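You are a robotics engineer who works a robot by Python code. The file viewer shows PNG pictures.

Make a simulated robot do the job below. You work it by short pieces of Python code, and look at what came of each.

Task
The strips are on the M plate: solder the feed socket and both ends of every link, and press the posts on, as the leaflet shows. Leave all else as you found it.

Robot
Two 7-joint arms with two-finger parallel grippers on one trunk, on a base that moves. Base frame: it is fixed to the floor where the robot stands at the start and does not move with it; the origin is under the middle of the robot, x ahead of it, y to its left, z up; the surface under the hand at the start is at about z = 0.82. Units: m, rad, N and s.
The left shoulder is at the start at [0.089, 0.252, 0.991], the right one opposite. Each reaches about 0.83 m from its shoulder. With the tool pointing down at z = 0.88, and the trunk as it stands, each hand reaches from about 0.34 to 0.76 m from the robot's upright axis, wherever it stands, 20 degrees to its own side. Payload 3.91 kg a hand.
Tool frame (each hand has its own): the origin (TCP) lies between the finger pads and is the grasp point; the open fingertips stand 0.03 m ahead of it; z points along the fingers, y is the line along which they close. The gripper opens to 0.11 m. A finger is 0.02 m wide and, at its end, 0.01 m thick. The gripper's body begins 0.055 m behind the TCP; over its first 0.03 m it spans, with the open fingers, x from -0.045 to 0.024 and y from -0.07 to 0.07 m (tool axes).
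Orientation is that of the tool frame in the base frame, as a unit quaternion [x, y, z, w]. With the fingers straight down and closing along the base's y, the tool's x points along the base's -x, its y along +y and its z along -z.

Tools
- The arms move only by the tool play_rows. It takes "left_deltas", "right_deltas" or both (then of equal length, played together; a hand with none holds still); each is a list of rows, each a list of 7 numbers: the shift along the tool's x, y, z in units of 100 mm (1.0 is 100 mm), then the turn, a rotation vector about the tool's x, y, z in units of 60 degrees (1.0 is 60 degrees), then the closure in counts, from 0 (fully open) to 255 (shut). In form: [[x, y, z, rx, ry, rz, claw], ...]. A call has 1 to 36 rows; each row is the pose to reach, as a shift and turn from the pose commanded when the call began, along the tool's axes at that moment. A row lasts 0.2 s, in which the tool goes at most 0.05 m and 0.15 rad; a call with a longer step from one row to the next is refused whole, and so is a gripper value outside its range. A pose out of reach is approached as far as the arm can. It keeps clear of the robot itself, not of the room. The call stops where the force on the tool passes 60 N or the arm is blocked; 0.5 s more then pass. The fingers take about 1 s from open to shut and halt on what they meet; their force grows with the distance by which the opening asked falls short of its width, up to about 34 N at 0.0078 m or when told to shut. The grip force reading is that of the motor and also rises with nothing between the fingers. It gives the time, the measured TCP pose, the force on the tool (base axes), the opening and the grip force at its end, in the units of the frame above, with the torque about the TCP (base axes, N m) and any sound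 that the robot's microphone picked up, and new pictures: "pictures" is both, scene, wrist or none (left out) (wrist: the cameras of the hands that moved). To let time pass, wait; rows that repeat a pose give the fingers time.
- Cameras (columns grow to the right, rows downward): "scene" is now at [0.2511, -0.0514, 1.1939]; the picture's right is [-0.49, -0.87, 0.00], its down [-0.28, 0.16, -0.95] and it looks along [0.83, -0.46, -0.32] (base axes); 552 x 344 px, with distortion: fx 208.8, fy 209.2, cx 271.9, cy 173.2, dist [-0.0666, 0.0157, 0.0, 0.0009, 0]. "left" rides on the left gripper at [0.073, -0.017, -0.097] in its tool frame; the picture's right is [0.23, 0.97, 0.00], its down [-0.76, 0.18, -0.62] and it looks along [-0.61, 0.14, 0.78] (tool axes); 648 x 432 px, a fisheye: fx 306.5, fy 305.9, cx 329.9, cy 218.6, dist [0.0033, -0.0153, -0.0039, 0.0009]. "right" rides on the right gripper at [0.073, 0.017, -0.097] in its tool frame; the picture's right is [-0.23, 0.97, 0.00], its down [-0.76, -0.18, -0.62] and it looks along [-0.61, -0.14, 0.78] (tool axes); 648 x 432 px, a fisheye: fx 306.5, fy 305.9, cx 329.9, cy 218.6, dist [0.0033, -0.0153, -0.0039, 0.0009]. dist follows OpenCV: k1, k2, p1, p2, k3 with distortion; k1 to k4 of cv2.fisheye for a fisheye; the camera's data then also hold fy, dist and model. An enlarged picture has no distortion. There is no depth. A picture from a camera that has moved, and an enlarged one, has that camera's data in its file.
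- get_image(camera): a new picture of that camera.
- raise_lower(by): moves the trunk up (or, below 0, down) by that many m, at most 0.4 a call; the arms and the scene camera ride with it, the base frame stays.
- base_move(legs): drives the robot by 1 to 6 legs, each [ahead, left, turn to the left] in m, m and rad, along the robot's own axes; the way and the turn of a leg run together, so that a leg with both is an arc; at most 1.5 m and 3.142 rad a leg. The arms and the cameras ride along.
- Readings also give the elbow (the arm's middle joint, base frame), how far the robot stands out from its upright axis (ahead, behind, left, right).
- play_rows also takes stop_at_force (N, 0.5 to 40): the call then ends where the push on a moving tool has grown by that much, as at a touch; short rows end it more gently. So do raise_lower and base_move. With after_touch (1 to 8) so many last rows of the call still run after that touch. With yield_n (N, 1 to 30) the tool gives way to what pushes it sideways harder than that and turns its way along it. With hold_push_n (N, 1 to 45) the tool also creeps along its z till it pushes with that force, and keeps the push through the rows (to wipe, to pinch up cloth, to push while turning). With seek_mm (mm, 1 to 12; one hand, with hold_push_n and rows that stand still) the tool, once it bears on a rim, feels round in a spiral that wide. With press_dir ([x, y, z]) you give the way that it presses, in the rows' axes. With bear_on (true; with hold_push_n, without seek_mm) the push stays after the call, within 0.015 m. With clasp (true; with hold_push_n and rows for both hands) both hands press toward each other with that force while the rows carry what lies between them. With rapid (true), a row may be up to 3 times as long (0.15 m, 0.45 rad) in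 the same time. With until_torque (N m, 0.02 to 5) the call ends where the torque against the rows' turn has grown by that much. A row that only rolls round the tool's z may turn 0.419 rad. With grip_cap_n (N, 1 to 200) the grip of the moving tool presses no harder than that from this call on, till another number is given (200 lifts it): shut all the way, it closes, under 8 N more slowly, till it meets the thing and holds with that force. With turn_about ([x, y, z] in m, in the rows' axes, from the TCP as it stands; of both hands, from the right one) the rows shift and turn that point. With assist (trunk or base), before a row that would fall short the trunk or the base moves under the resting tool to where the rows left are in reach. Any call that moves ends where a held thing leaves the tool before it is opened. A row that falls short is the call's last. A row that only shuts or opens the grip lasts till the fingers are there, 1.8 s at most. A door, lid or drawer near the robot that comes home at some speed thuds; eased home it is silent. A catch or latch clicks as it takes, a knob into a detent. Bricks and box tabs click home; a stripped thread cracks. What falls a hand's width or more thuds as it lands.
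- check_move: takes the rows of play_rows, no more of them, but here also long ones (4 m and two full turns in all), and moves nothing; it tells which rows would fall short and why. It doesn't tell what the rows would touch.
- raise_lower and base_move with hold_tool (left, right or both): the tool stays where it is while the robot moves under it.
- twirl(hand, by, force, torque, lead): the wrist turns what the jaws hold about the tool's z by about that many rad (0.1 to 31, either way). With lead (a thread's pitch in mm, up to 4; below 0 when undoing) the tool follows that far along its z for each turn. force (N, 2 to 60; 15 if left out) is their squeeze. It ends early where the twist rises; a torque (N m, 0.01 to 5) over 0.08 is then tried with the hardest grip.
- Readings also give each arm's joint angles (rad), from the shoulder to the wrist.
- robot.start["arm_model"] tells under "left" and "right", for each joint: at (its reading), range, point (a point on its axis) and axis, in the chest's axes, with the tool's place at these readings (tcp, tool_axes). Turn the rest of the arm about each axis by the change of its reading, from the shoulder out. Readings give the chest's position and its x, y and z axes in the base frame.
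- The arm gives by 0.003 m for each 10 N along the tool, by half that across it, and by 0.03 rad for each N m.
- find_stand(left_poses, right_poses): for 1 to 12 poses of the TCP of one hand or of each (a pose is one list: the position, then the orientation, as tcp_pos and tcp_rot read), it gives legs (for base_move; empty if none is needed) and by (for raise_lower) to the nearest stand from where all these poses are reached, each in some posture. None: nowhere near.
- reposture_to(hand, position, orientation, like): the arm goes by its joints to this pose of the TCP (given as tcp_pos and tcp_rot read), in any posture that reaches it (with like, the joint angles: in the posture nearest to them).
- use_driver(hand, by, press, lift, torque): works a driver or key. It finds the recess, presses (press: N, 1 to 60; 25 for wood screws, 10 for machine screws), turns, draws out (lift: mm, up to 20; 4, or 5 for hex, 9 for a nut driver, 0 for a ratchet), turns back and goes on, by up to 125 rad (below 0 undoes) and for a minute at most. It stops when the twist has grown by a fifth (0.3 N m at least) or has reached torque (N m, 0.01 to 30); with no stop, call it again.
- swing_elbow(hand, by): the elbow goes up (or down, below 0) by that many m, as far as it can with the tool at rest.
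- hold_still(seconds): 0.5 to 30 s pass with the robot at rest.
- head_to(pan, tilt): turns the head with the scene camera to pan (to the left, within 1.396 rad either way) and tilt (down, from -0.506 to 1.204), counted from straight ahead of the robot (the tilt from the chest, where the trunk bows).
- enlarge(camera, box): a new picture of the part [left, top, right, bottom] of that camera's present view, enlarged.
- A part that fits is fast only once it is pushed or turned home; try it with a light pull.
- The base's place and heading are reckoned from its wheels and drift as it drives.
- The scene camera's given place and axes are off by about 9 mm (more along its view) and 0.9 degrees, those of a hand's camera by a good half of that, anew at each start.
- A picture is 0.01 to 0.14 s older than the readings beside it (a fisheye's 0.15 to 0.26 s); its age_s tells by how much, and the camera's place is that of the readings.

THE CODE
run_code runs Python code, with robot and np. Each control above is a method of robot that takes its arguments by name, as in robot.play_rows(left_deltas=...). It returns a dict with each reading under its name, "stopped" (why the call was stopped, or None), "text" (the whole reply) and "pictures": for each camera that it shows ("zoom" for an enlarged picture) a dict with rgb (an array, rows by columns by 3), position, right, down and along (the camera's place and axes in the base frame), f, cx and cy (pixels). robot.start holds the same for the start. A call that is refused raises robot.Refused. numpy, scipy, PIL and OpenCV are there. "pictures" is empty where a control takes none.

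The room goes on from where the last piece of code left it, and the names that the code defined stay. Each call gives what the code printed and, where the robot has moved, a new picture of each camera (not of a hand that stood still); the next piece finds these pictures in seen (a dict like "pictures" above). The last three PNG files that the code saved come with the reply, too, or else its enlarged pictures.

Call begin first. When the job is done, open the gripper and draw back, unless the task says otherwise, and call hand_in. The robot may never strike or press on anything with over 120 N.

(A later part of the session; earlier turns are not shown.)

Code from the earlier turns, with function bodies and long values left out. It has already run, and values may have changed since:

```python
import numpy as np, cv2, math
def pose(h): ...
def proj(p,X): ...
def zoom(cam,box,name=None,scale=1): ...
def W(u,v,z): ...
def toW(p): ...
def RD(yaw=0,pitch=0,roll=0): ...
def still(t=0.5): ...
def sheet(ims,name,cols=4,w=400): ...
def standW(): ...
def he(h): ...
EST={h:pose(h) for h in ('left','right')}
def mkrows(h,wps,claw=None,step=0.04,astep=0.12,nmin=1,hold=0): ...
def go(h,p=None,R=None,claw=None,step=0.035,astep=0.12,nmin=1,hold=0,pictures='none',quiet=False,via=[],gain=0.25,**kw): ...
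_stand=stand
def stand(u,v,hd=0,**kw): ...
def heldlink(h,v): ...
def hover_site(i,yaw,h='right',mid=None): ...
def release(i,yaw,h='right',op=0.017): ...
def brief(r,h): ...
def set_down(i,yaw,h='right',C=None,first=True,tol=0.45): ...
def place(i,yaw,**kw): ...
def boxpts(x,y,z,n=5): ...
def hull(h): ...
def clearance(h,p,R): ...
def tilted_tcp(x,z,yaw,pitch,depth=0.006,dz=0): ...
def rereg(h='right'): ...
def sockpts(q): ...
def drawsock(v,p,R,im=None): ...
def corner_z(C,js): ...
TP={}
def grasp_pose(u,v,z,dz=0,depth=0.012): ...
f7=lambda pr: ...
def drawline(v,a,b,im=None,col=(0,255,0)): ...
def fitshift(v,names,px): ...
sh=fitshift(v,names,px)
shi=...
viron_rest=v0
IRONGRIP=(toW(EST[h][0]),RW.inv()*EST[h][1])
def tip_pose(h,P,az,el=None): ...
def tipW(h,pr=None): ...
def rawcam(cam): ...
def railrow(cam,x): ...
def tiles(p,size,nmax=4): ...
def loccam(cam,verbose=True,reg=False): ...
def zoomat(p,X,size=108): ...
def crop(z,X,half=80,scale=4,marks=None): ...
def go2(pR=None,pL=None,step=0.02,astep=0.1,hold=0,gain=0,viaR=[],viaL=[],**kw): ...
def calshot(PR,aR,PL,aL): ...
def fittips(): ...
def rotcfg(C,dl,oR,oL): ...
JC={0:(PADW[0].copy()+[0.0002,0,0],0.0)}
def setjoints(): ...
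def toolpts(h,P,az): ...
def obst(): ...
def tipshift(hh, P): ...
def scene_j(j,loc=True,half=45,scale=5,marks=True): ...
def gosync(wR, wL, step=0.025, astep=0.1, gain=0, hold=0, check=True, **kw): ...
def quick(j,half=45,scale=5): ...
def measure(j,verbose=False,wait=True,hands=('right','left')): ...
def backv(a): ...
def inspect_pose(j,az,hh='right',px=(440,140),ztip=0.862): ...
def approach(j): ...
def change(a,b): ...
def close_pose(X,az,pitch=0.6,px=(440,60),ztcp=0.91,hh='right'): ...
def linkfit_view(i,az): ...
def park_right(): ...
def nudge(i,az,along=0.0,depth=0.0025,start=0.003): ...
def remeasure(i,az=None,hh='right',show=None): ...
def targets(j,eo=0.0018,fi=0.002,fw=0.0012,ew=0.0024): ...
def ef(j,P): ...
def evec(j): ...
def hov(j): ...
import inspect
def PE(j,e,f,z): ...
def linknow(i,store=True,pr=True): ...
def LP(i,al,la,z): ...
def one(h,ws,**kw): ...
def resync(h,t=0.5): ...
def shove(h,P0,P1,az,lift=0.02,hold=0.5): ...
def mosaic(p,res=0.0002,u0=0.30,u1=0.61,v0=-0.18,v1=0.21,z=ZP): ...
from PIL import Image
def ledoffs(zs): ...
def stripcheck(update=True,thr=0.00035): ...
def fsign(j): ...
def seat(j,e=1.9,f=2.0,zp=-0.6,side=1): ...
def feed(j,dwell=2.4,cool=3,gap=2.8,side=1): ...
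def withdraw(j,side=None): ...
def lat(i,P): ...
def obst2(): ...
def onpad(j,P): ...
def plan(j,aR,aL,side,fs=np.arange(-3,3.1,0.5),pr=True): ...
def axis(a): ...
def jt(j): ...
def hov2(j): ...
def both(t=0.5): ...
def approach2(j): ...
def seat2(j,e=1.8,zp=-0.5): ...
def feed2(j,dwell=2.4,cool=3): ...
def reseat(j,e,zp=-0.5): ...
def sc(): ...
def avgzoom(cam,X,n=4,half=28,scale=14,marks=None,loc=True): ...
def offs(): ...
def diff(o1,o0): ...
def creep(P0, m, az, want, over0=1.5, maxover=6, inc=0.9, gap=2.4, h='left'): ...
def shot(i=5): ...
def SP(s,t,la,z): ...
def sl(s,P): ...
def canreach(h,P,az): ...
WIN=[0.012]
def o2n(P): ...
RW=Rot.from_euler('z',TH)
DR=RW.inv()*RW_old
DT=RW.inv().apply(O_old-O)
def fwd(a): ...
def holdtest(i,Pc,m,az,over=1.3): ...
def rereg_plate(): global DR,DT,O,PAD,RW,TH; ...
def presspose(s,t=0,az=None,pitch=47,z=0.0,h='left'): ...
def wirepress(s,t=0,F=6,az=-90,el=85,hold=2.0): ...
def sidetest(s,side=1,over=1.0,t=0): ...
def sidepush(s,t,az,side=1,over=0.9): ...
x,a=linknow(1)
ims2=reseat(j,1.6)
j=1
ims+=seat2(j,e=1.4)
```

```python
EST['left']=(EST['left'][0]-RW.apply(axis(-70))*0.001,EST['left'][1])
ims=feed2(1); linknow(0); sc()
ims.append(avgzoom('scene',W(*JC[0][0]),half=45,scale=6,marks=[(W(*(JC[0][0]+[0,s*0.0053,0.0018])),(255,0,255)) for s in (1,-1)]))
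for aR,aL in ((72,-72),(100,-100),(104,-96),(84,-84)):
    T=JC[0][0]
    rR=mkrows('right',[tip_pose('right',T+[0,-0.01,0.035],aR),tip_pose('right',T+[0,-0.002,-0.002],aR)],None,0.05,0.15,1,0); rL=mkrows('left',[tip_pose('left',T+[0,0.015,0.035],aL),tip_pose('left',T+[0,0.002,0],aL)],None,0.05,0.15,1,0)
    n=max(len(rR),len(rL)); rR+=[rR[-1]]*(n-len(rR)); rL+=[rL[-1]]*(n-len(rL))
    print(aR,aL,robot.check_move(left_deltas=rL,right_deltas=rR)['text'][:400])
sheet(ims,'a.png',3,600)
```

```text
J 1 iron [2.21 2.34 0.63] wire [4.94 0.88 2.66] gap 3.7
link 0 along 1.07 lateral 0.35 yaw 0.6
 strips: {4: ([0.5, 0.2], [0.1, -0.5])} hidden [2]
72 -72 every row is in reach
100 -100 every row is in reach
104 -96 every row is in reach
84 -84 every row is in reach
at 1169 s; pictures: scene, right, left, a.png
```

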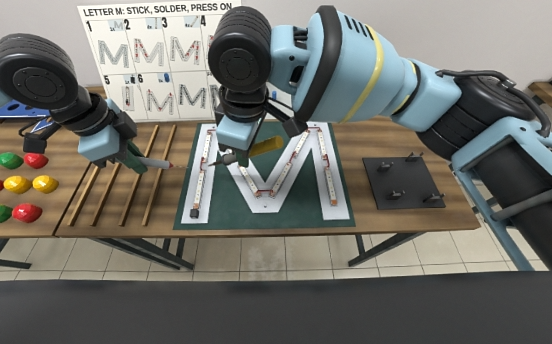

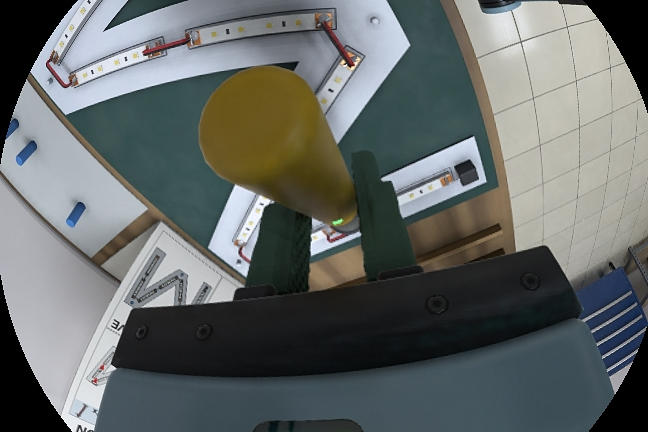

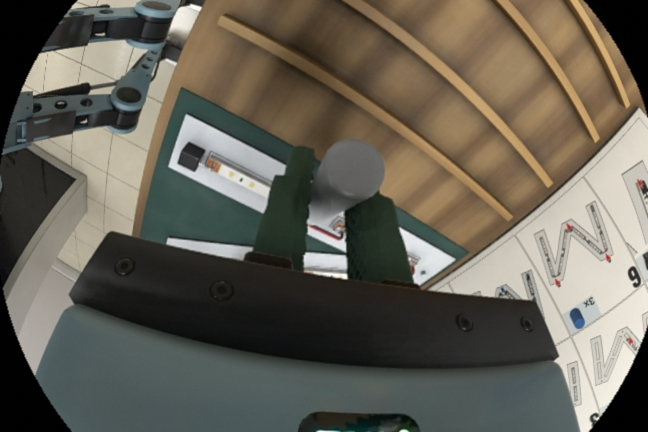

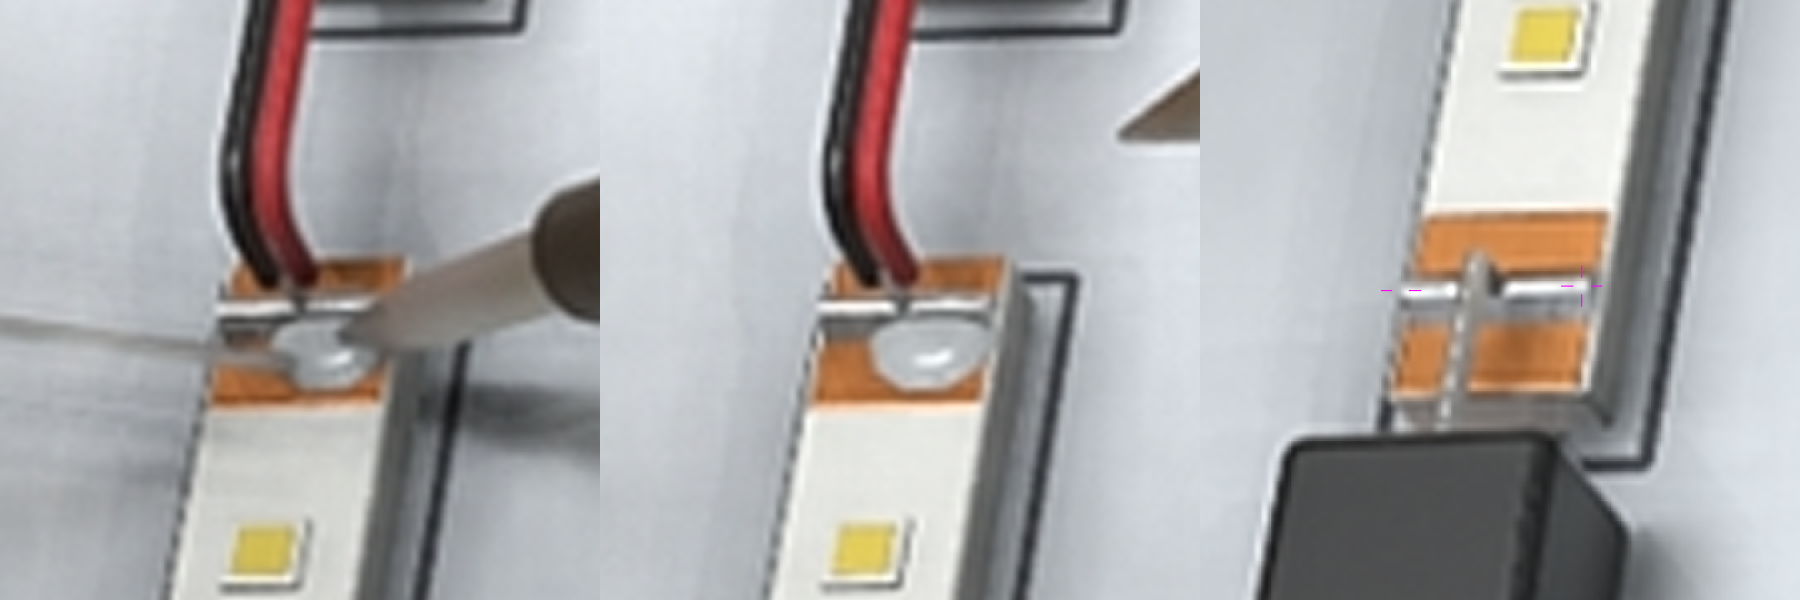

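```python
j=0; plan(0,104,-100,1,fs=[-2.5]); approach2(j); ims=seat2(j,e=1.6); sheet(ims,'a.png',2,700)
```

```text
0 104 -100 side 1 back.e 0.24 f -2.5 wire [ 4.  -0.7  2. ] {'iron': 2.0, 'pad': 2.8, 'wire': 2.5, 'wfoot': 2.5, 'wiron': 1.5}
J 0 hover off [ 0.5 -0.9  0.7] [ 0.3 -0.1 -0.5]
 above [ 2.44 -3.    3.38]
 seated [ 1.69 -1.99  0.75] t 1177.4
at 1177 s; pictures: scene, right, left, a.png
```

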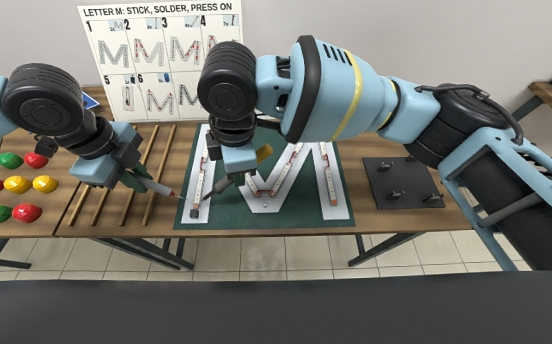

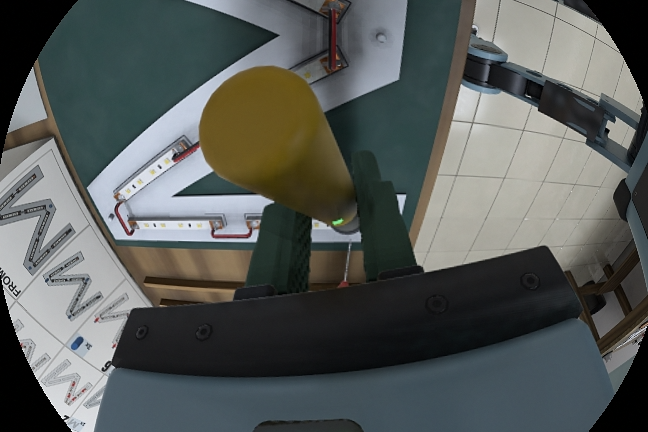

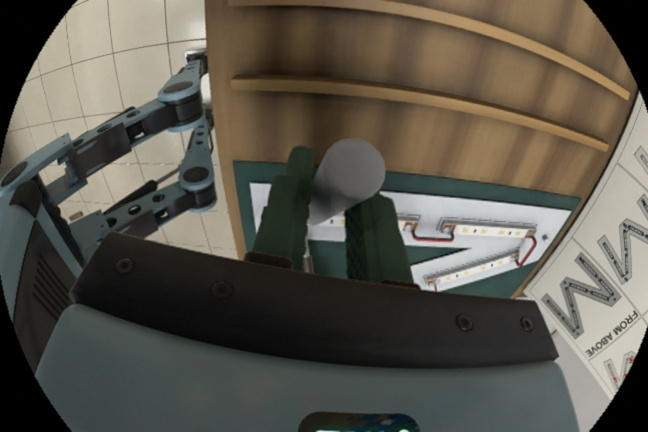

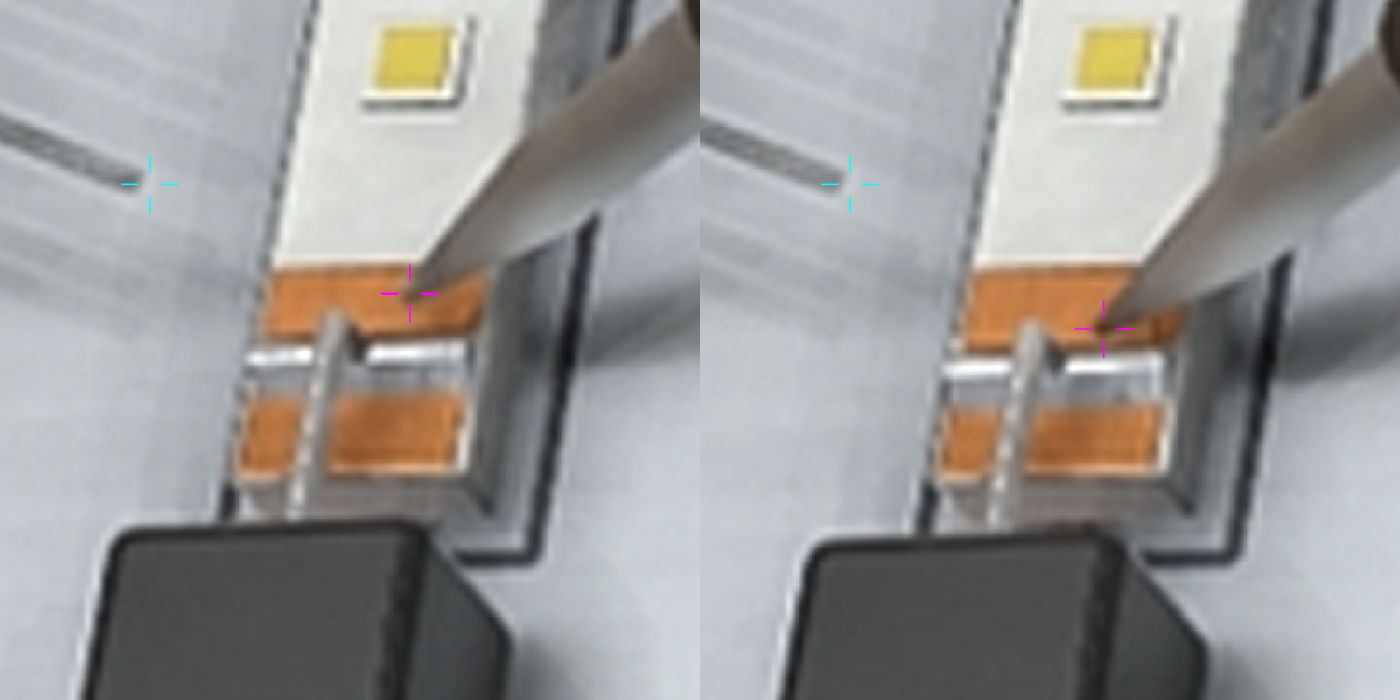

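```python
ims=feed2(0)
one('right',[tip_pose('right',(0.42,-0.05,0.89),85)],gain=0.25)
ims.append(avgzoom('scene',W(*JC[0][0])+RW.apply([-0.012,0,0.003]),half=70,scale=4,marks=[(W(*(JC[0][0]+[a,b,0.0100])),(255,0,255)) for a in (-0.0124,-0.0298) for b in (0.008,-0.008)]))
sheet(ims,'a.png',3,600); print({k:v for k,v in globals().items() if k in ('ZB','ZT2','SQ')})
```

```text
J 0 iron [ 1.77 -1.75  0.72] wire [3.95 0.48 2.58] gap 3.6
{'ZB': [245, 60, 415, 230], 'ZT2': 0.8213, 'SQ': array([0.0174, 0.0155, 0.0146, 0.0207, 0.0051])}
at 1187 s; pictures: scene, right, left, a.png
```

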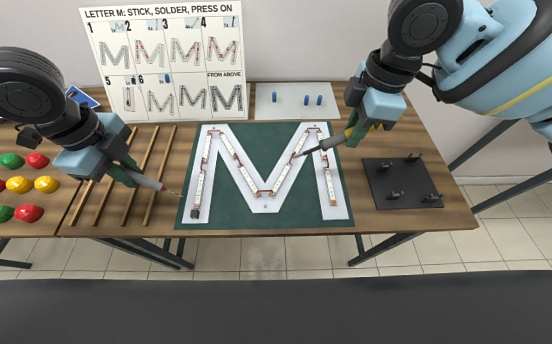

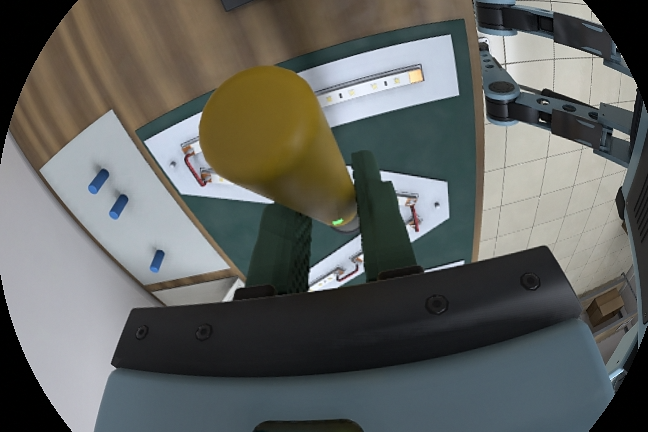

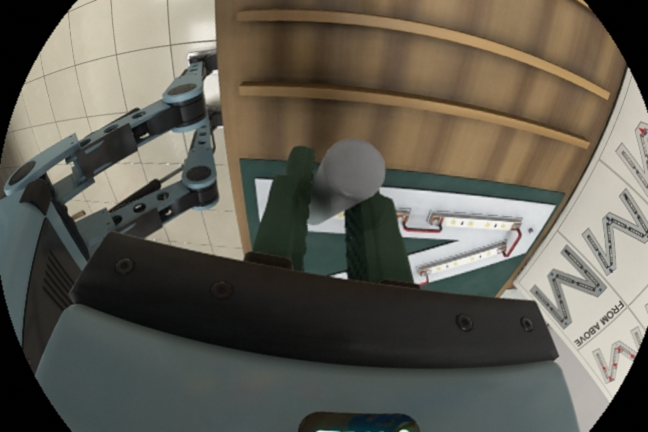

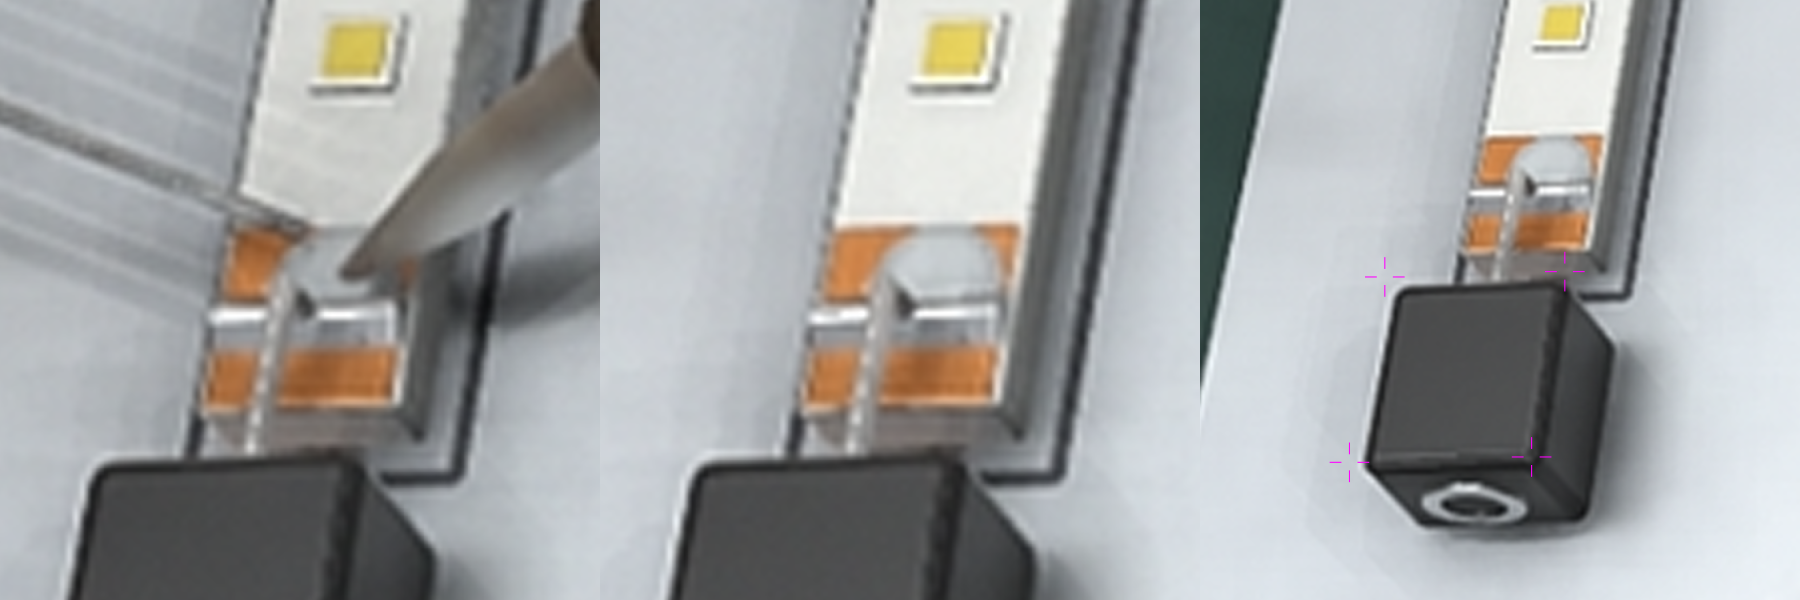

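```python
o0=offs(); m=np.array([1.,0,0]); Pc=JC[0][0]+np.array([-0.0318,-0.001,0.003])
print(canreach('left',Pc+[-0.004,0,0],-94))
ims=holdtest(0,Pc,m,-94,over=1.4); print(diff(offs(),o0)); loccam('scene',True)
ims.append(avgzoom('scene',W(*JC[0][0])+RW.apply([-0.012,0,0.003]),half=70,scale=4,marks=[(W(*(JC[0][0]+[a,b,0.0100])),(255,0,255)) for a in (-0.0124,-0.0298) for b in (0.008,-0.008)]))
sheet(ims,'a.png',3,600)
```

```text
every row is in reach
past contact -0.53 of 1.4 dF [-1.5  1.4  0.6] dT [-0.01  0.1  -0.12]
{}
   loc n 53 shift mm [ 0.65 -0.94 -1.24] rot mrad [ 0.1 -2.9  0.8] res 0.27
at 1199 s; pictures: scene, left, a.png
```

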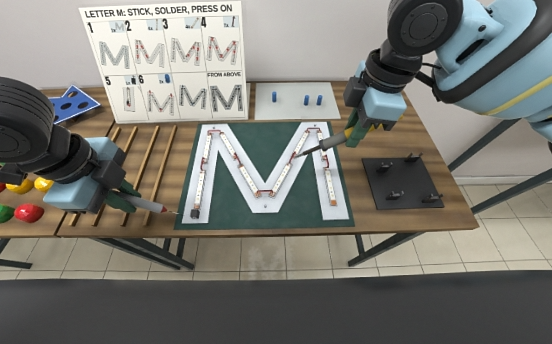

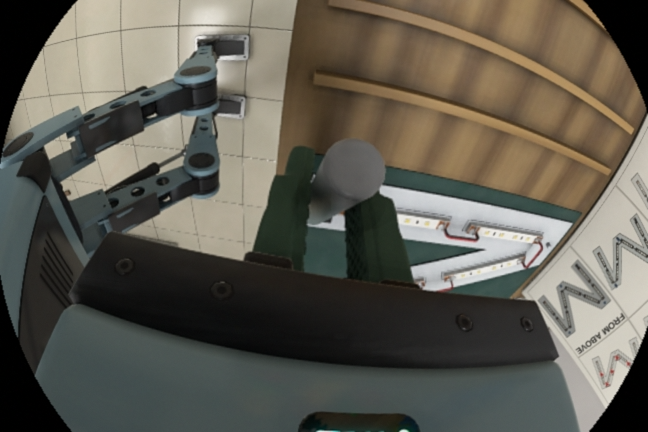

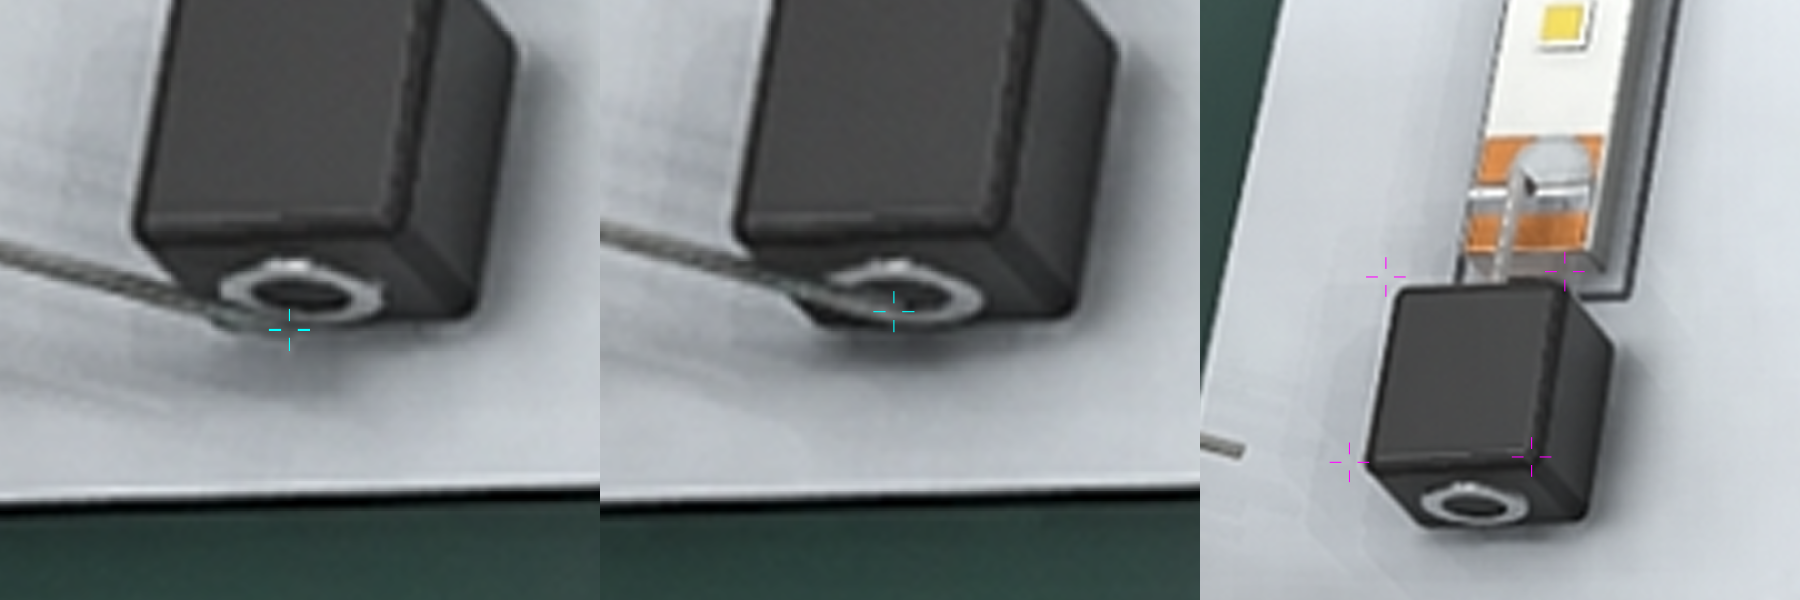

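```python
rereg_plate(); print(DT,DR.as_rotvec(),standW())
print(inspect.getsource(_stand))
c=tipW('left'); one('left',[tipshift('left',c+[0.02,0.01,0.06])],gain=0.25)
gosync([(W(0.40,-0.135,0.975),RD(0,np.radians(45)))],[(W(0.37,0.30,1.03),RD(0,np.radians(45)))],gain=0.25,step=0.035)
print(toW(pose('right')[0]),toW(pose('left')[0]))
```

```text
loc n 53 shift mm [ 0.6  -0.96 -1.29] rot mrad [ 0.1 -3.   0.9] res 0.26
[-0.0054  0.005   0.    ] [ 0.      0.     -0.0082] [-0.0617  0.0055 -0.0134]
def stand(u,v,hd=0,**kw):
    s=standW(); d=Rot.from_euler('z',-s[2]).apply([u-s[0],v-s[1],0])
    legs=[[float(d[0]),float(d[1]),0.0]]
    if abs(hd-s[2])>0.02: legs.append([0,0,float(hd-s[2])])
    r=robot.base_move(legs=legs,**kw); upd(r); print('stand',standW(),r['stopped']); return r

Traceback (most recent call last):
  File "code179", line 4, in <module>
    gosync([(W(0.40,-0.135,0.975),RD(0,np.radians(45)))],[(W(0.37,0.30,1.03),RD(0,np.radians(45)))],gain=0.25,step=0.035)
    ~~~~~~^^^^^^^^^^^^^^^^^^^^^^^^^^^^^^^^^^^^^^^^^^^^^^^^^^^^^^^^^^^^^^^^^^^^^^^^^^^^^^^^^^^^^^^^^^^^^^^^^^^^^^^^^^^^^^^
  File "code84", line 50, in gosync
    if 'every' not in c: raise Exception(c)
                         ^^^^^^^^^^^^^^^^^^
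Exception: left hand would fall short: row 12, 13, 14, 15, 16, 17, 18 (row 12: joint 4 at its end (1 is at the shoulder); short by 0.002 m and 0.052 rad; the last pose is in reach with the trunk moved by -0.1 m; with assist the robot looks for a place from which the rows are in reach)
at 1200 s; pictures: scene, left, 6231_zoom.png, 6232_zoom.png, 6233_zoom.png
```

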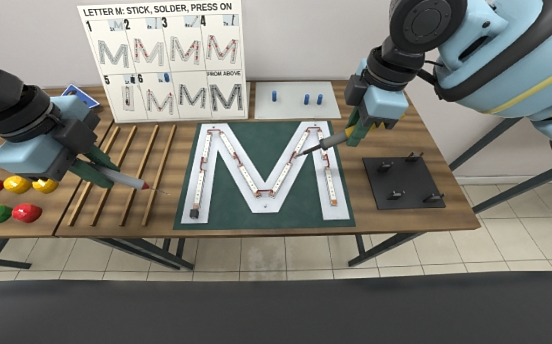

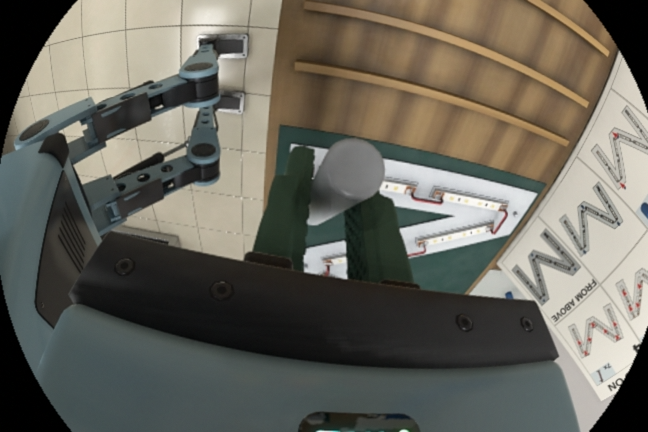

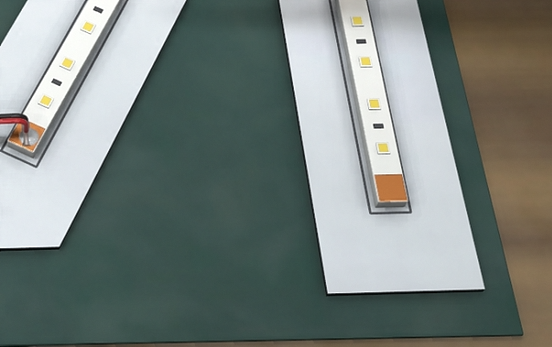

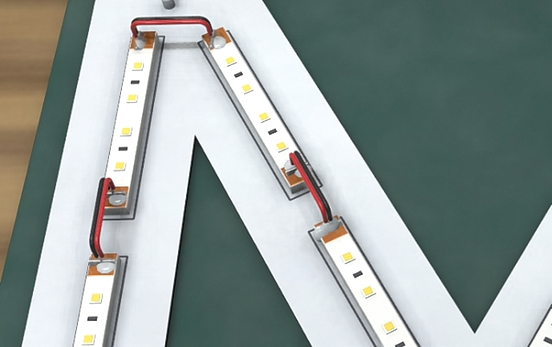

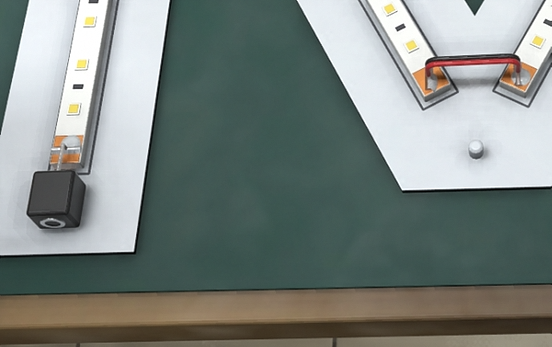

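```python
gosync([(W(0.41,-0.135,0.965),RD(0,np.radians(45)))],[(W(0.43,0.28,1.0),RD(0,np.radians(35)))],gain=0.25,step=0.035)
print(toW(pose('right')[0]),toW(pose('left')[0]),tipW('left'),tipW('right'))
q=o2n([-0.065,-0.245,0]); stand(q[0],q[1],-0.008); still()
WIN[0]=0.011; p=loccam('scene',True,reg=True); WIN[0]=0.007; p=loccam('scene',True); print(standW())
```

```text
[ 0.4099 -0.134   0.9638] [0.4308 0.2803 0.9996] [0.5474 0.2794 0.9703] [ 0.5594 -0.1347  0.957 ]
stand [-0.0684 -0.238  -0.0134] None
reg n 44 moved mm [-3.1 -2.  -0. ] turn -0.0013 rms 0.15
reg n 44 moved mm [ 0. -0.  0.] turn 0.0 rms 0.15
   loc n 44 shift mm [-0.61  0.67 -1.05] rot mrad [-0.5 -2.  -0.4] res 0.23
   loc n 53 shift mm [-0.63  0.6  -0.9 ] rot mrad [-0.5 -1.9 -0.5] res 0.23
[-0.0655 -0.2362 -0.0121]
at 1207 s; pictures: scene, right, left, 6250_zoom.png, 6251_zoom.png, 6252_zoom.png
```

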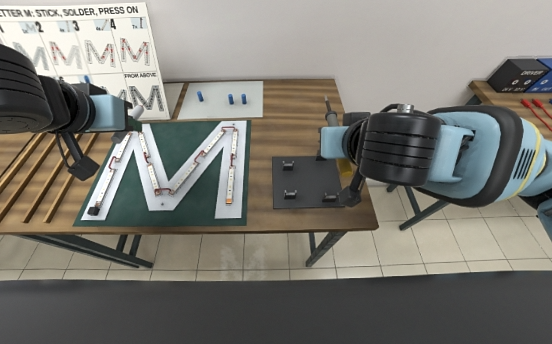

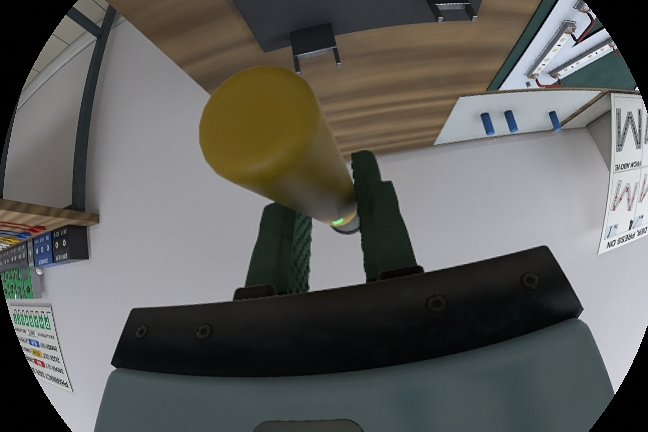

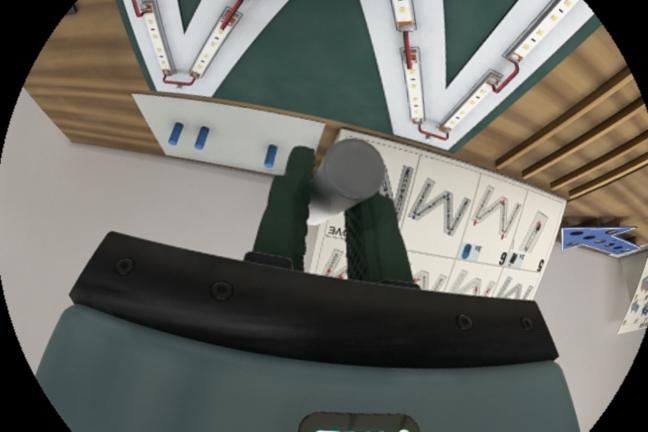

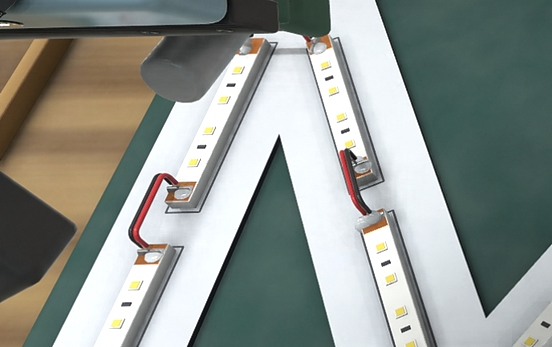

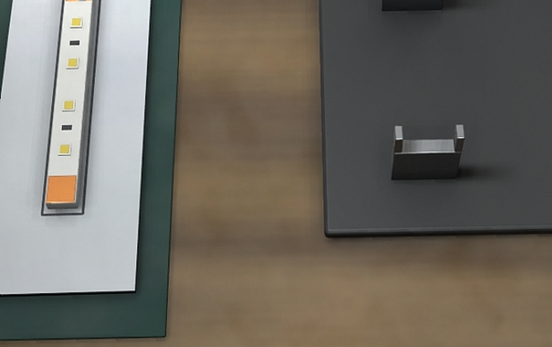

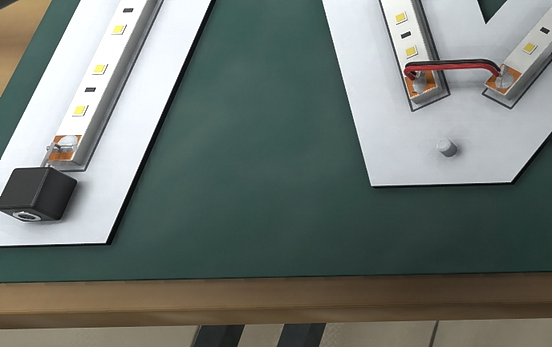

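```python
def V(P): return W(*o2n(P))
def toV(p): return DR.inv().apply(toW(p)-DT)
def gripose(G,d=(0,0,0)): return V(G[0]+np.array(d)),RW*DR*G[1]
go('right',*gripose(IRONGRIP,(0,0,0.035)),quiet=True); still()
def marked(v,names,off=(0,0,0)):
    im=v['rgb'].copy()
    for k in names:
        q=proj(v,V(TP[k]+np.array(off)))[0]
        if np.abs(q).max()<2000: cv2.circle(im,(int(q[0]*16),int(q[1]*16)),40,(255,0,255),1,cv2.LINE_AA,4)
    return im
names=[k for k in TP if 'rest' in k or 'base' in k]
ps=loccam('scene',False); z1=zoomat(ps,V([0.35,-0.335,0.86])); z2=zoomat(ps,V([0.44,-0.335,0.86]))
pr=rawcam('right'); z3=zoomat(pr,V([0.4554,-0.3785,0.855]),150); z4=zoomat(pr,V([0.4255,-0.289,0.855]),150)
print(type(viron_rest), {k:v for k,v in viron_rest.items() if k!='rgb'} if isinstance(viron_rest,dict) else len(viron_rest)); print(sh if not callable(sh) else 'fn',shi)
sheet([marked(z1,names),marked(z2,names),marked(z3,names),marked(z4,names)],'a.png',2,800)
```

```text
<class 'dict'> {'position': array([ 0.3551, -0.4718,  0.8851]), 'right': array([0.4174, 0.8951, 0.1568]), 'down': array([ 0.0499, -0.1949,  0.9796]), 'along': array([ 0.9073, -0.401 , -0.1261]), 'f': 784.8, 'cx': 388.4, 'cy': 447.3, 'age_s': 0.19, 'cam': 'right', 'fix': (array([ 0.3569, -0.4746,  0.8825]), Rotation.from_matrix(array([[ 0.4113,  0.0376,  0.9107],
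                            [ 0.8968, -0.1957, -0.3969],
                            [ 0.1633,  0.9799, -0.1142]])))}
[ 0.0023  0.0018 -0.001 ] [ 0.0033  0.0008 -0.0004]
at 1209 s; pictures: scene, right, a.png
```

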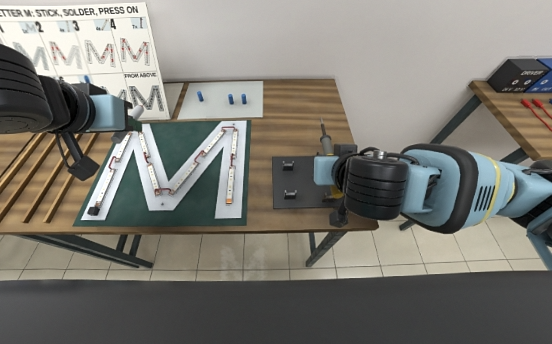

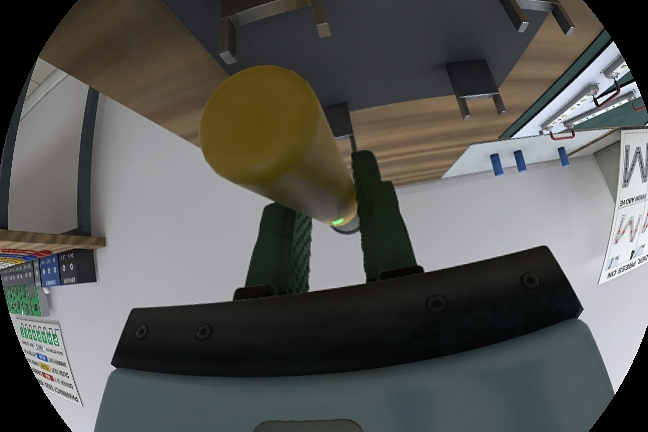

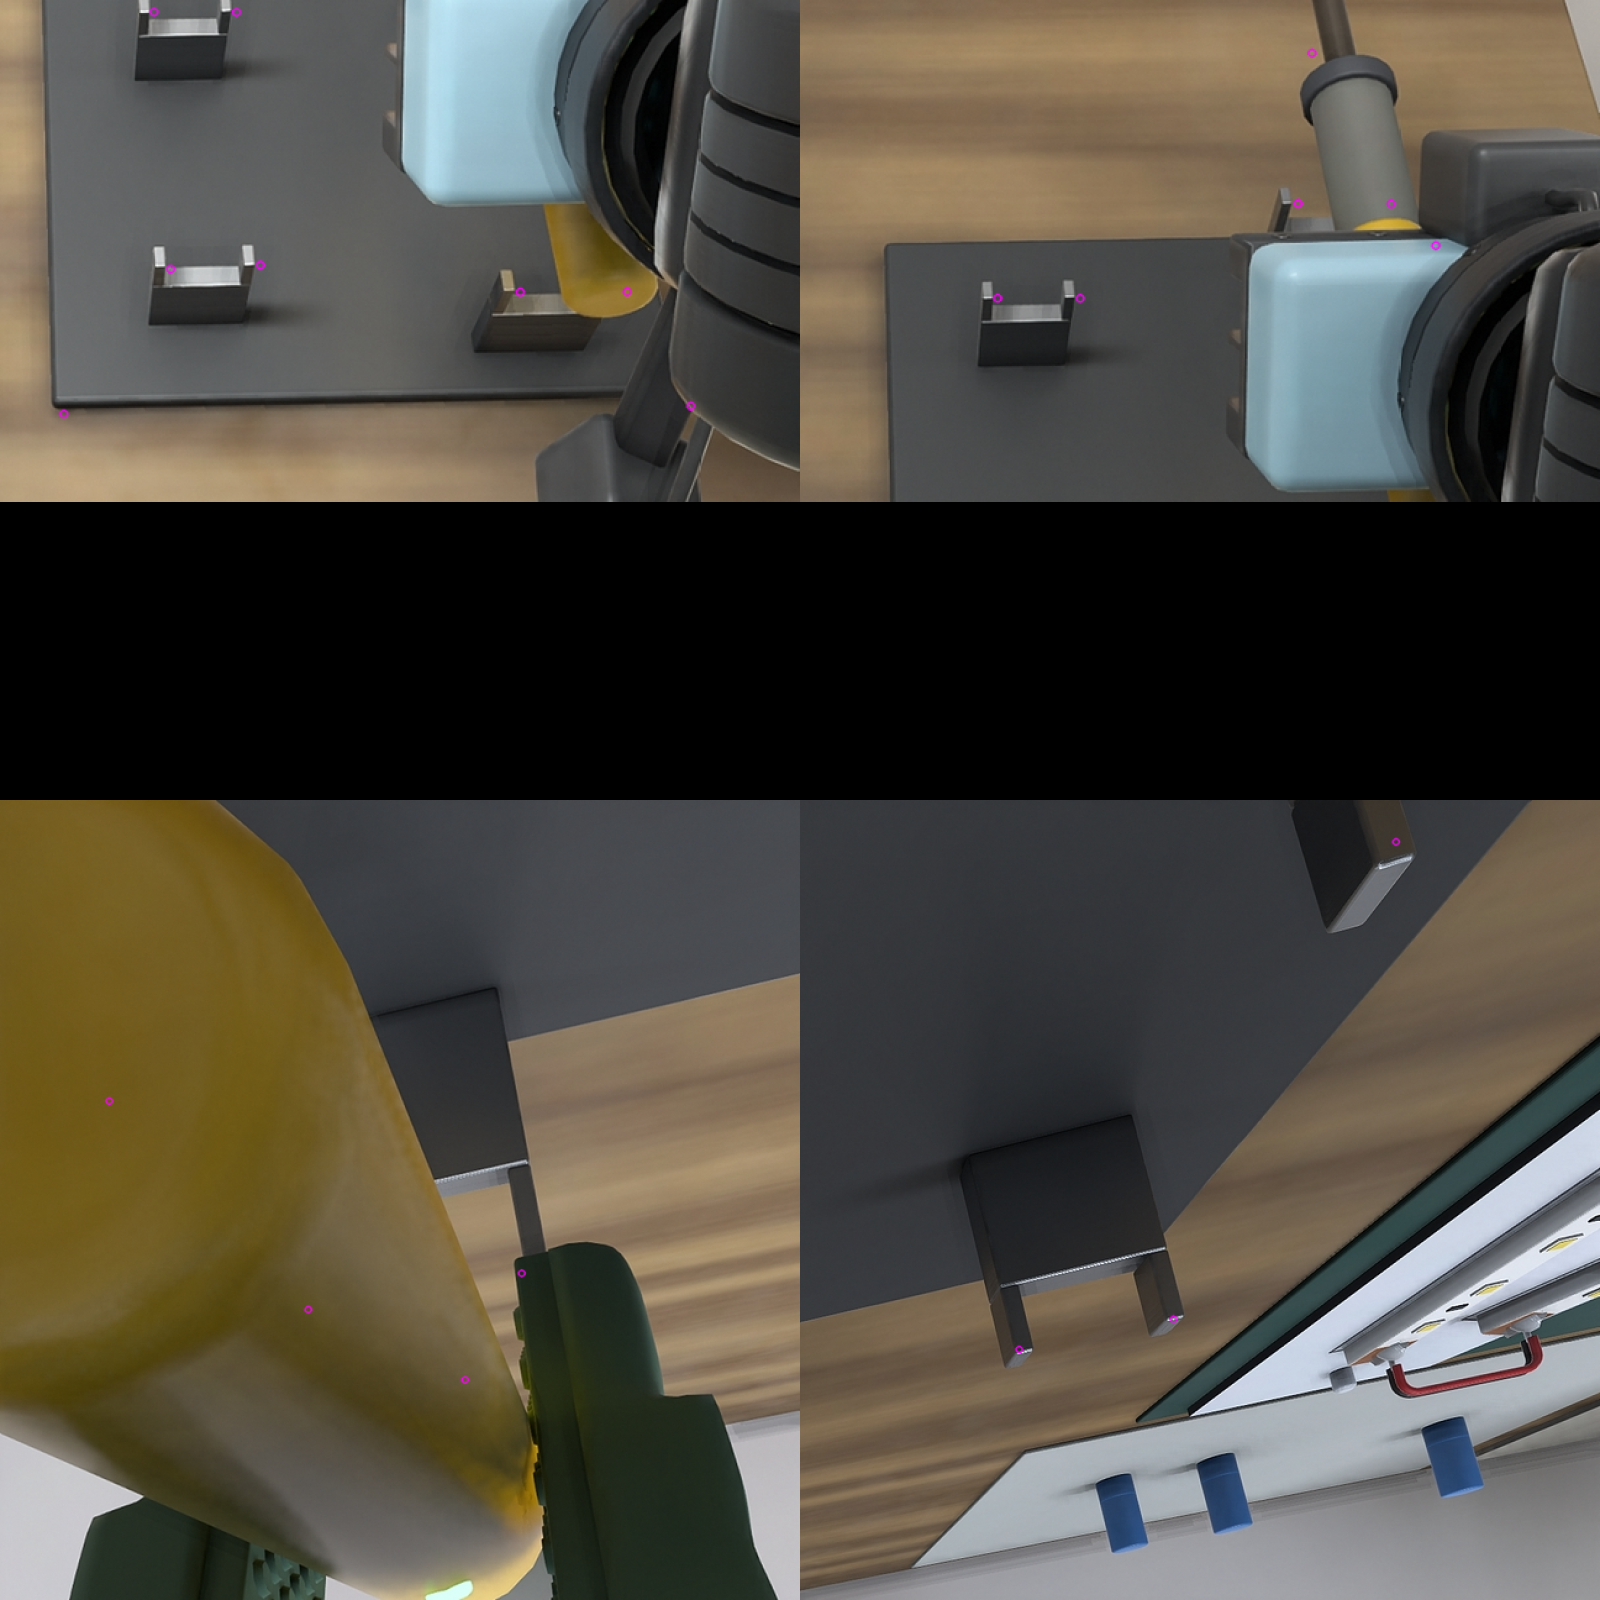

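```python
pr=rawcam('right')
za=zoom('right',[200,0,350,100]); zb=zoom('right',[430,0,590,130])
print(za['rgb'].shape,zb['rgb'].shape)
Image.fromarray(cv2.resize(marked(za,names,shi),None,fx=2,fy=2,interpolation=cv2.INTER_CUBIC)).save('a.png')
Image.fromarray(cv2.resize(marked(zb,names,shi),None,fx=2,fy=2,interpolation=cv2.INTER_CUBIC)).save('b.png')
Image.fromarray(viron_rest['rgb']).save('c.png')
```

```text
(648, 648, 3) (648, 648, 3)
at 1209 s; pictures: a.png, b.png, c.png
```

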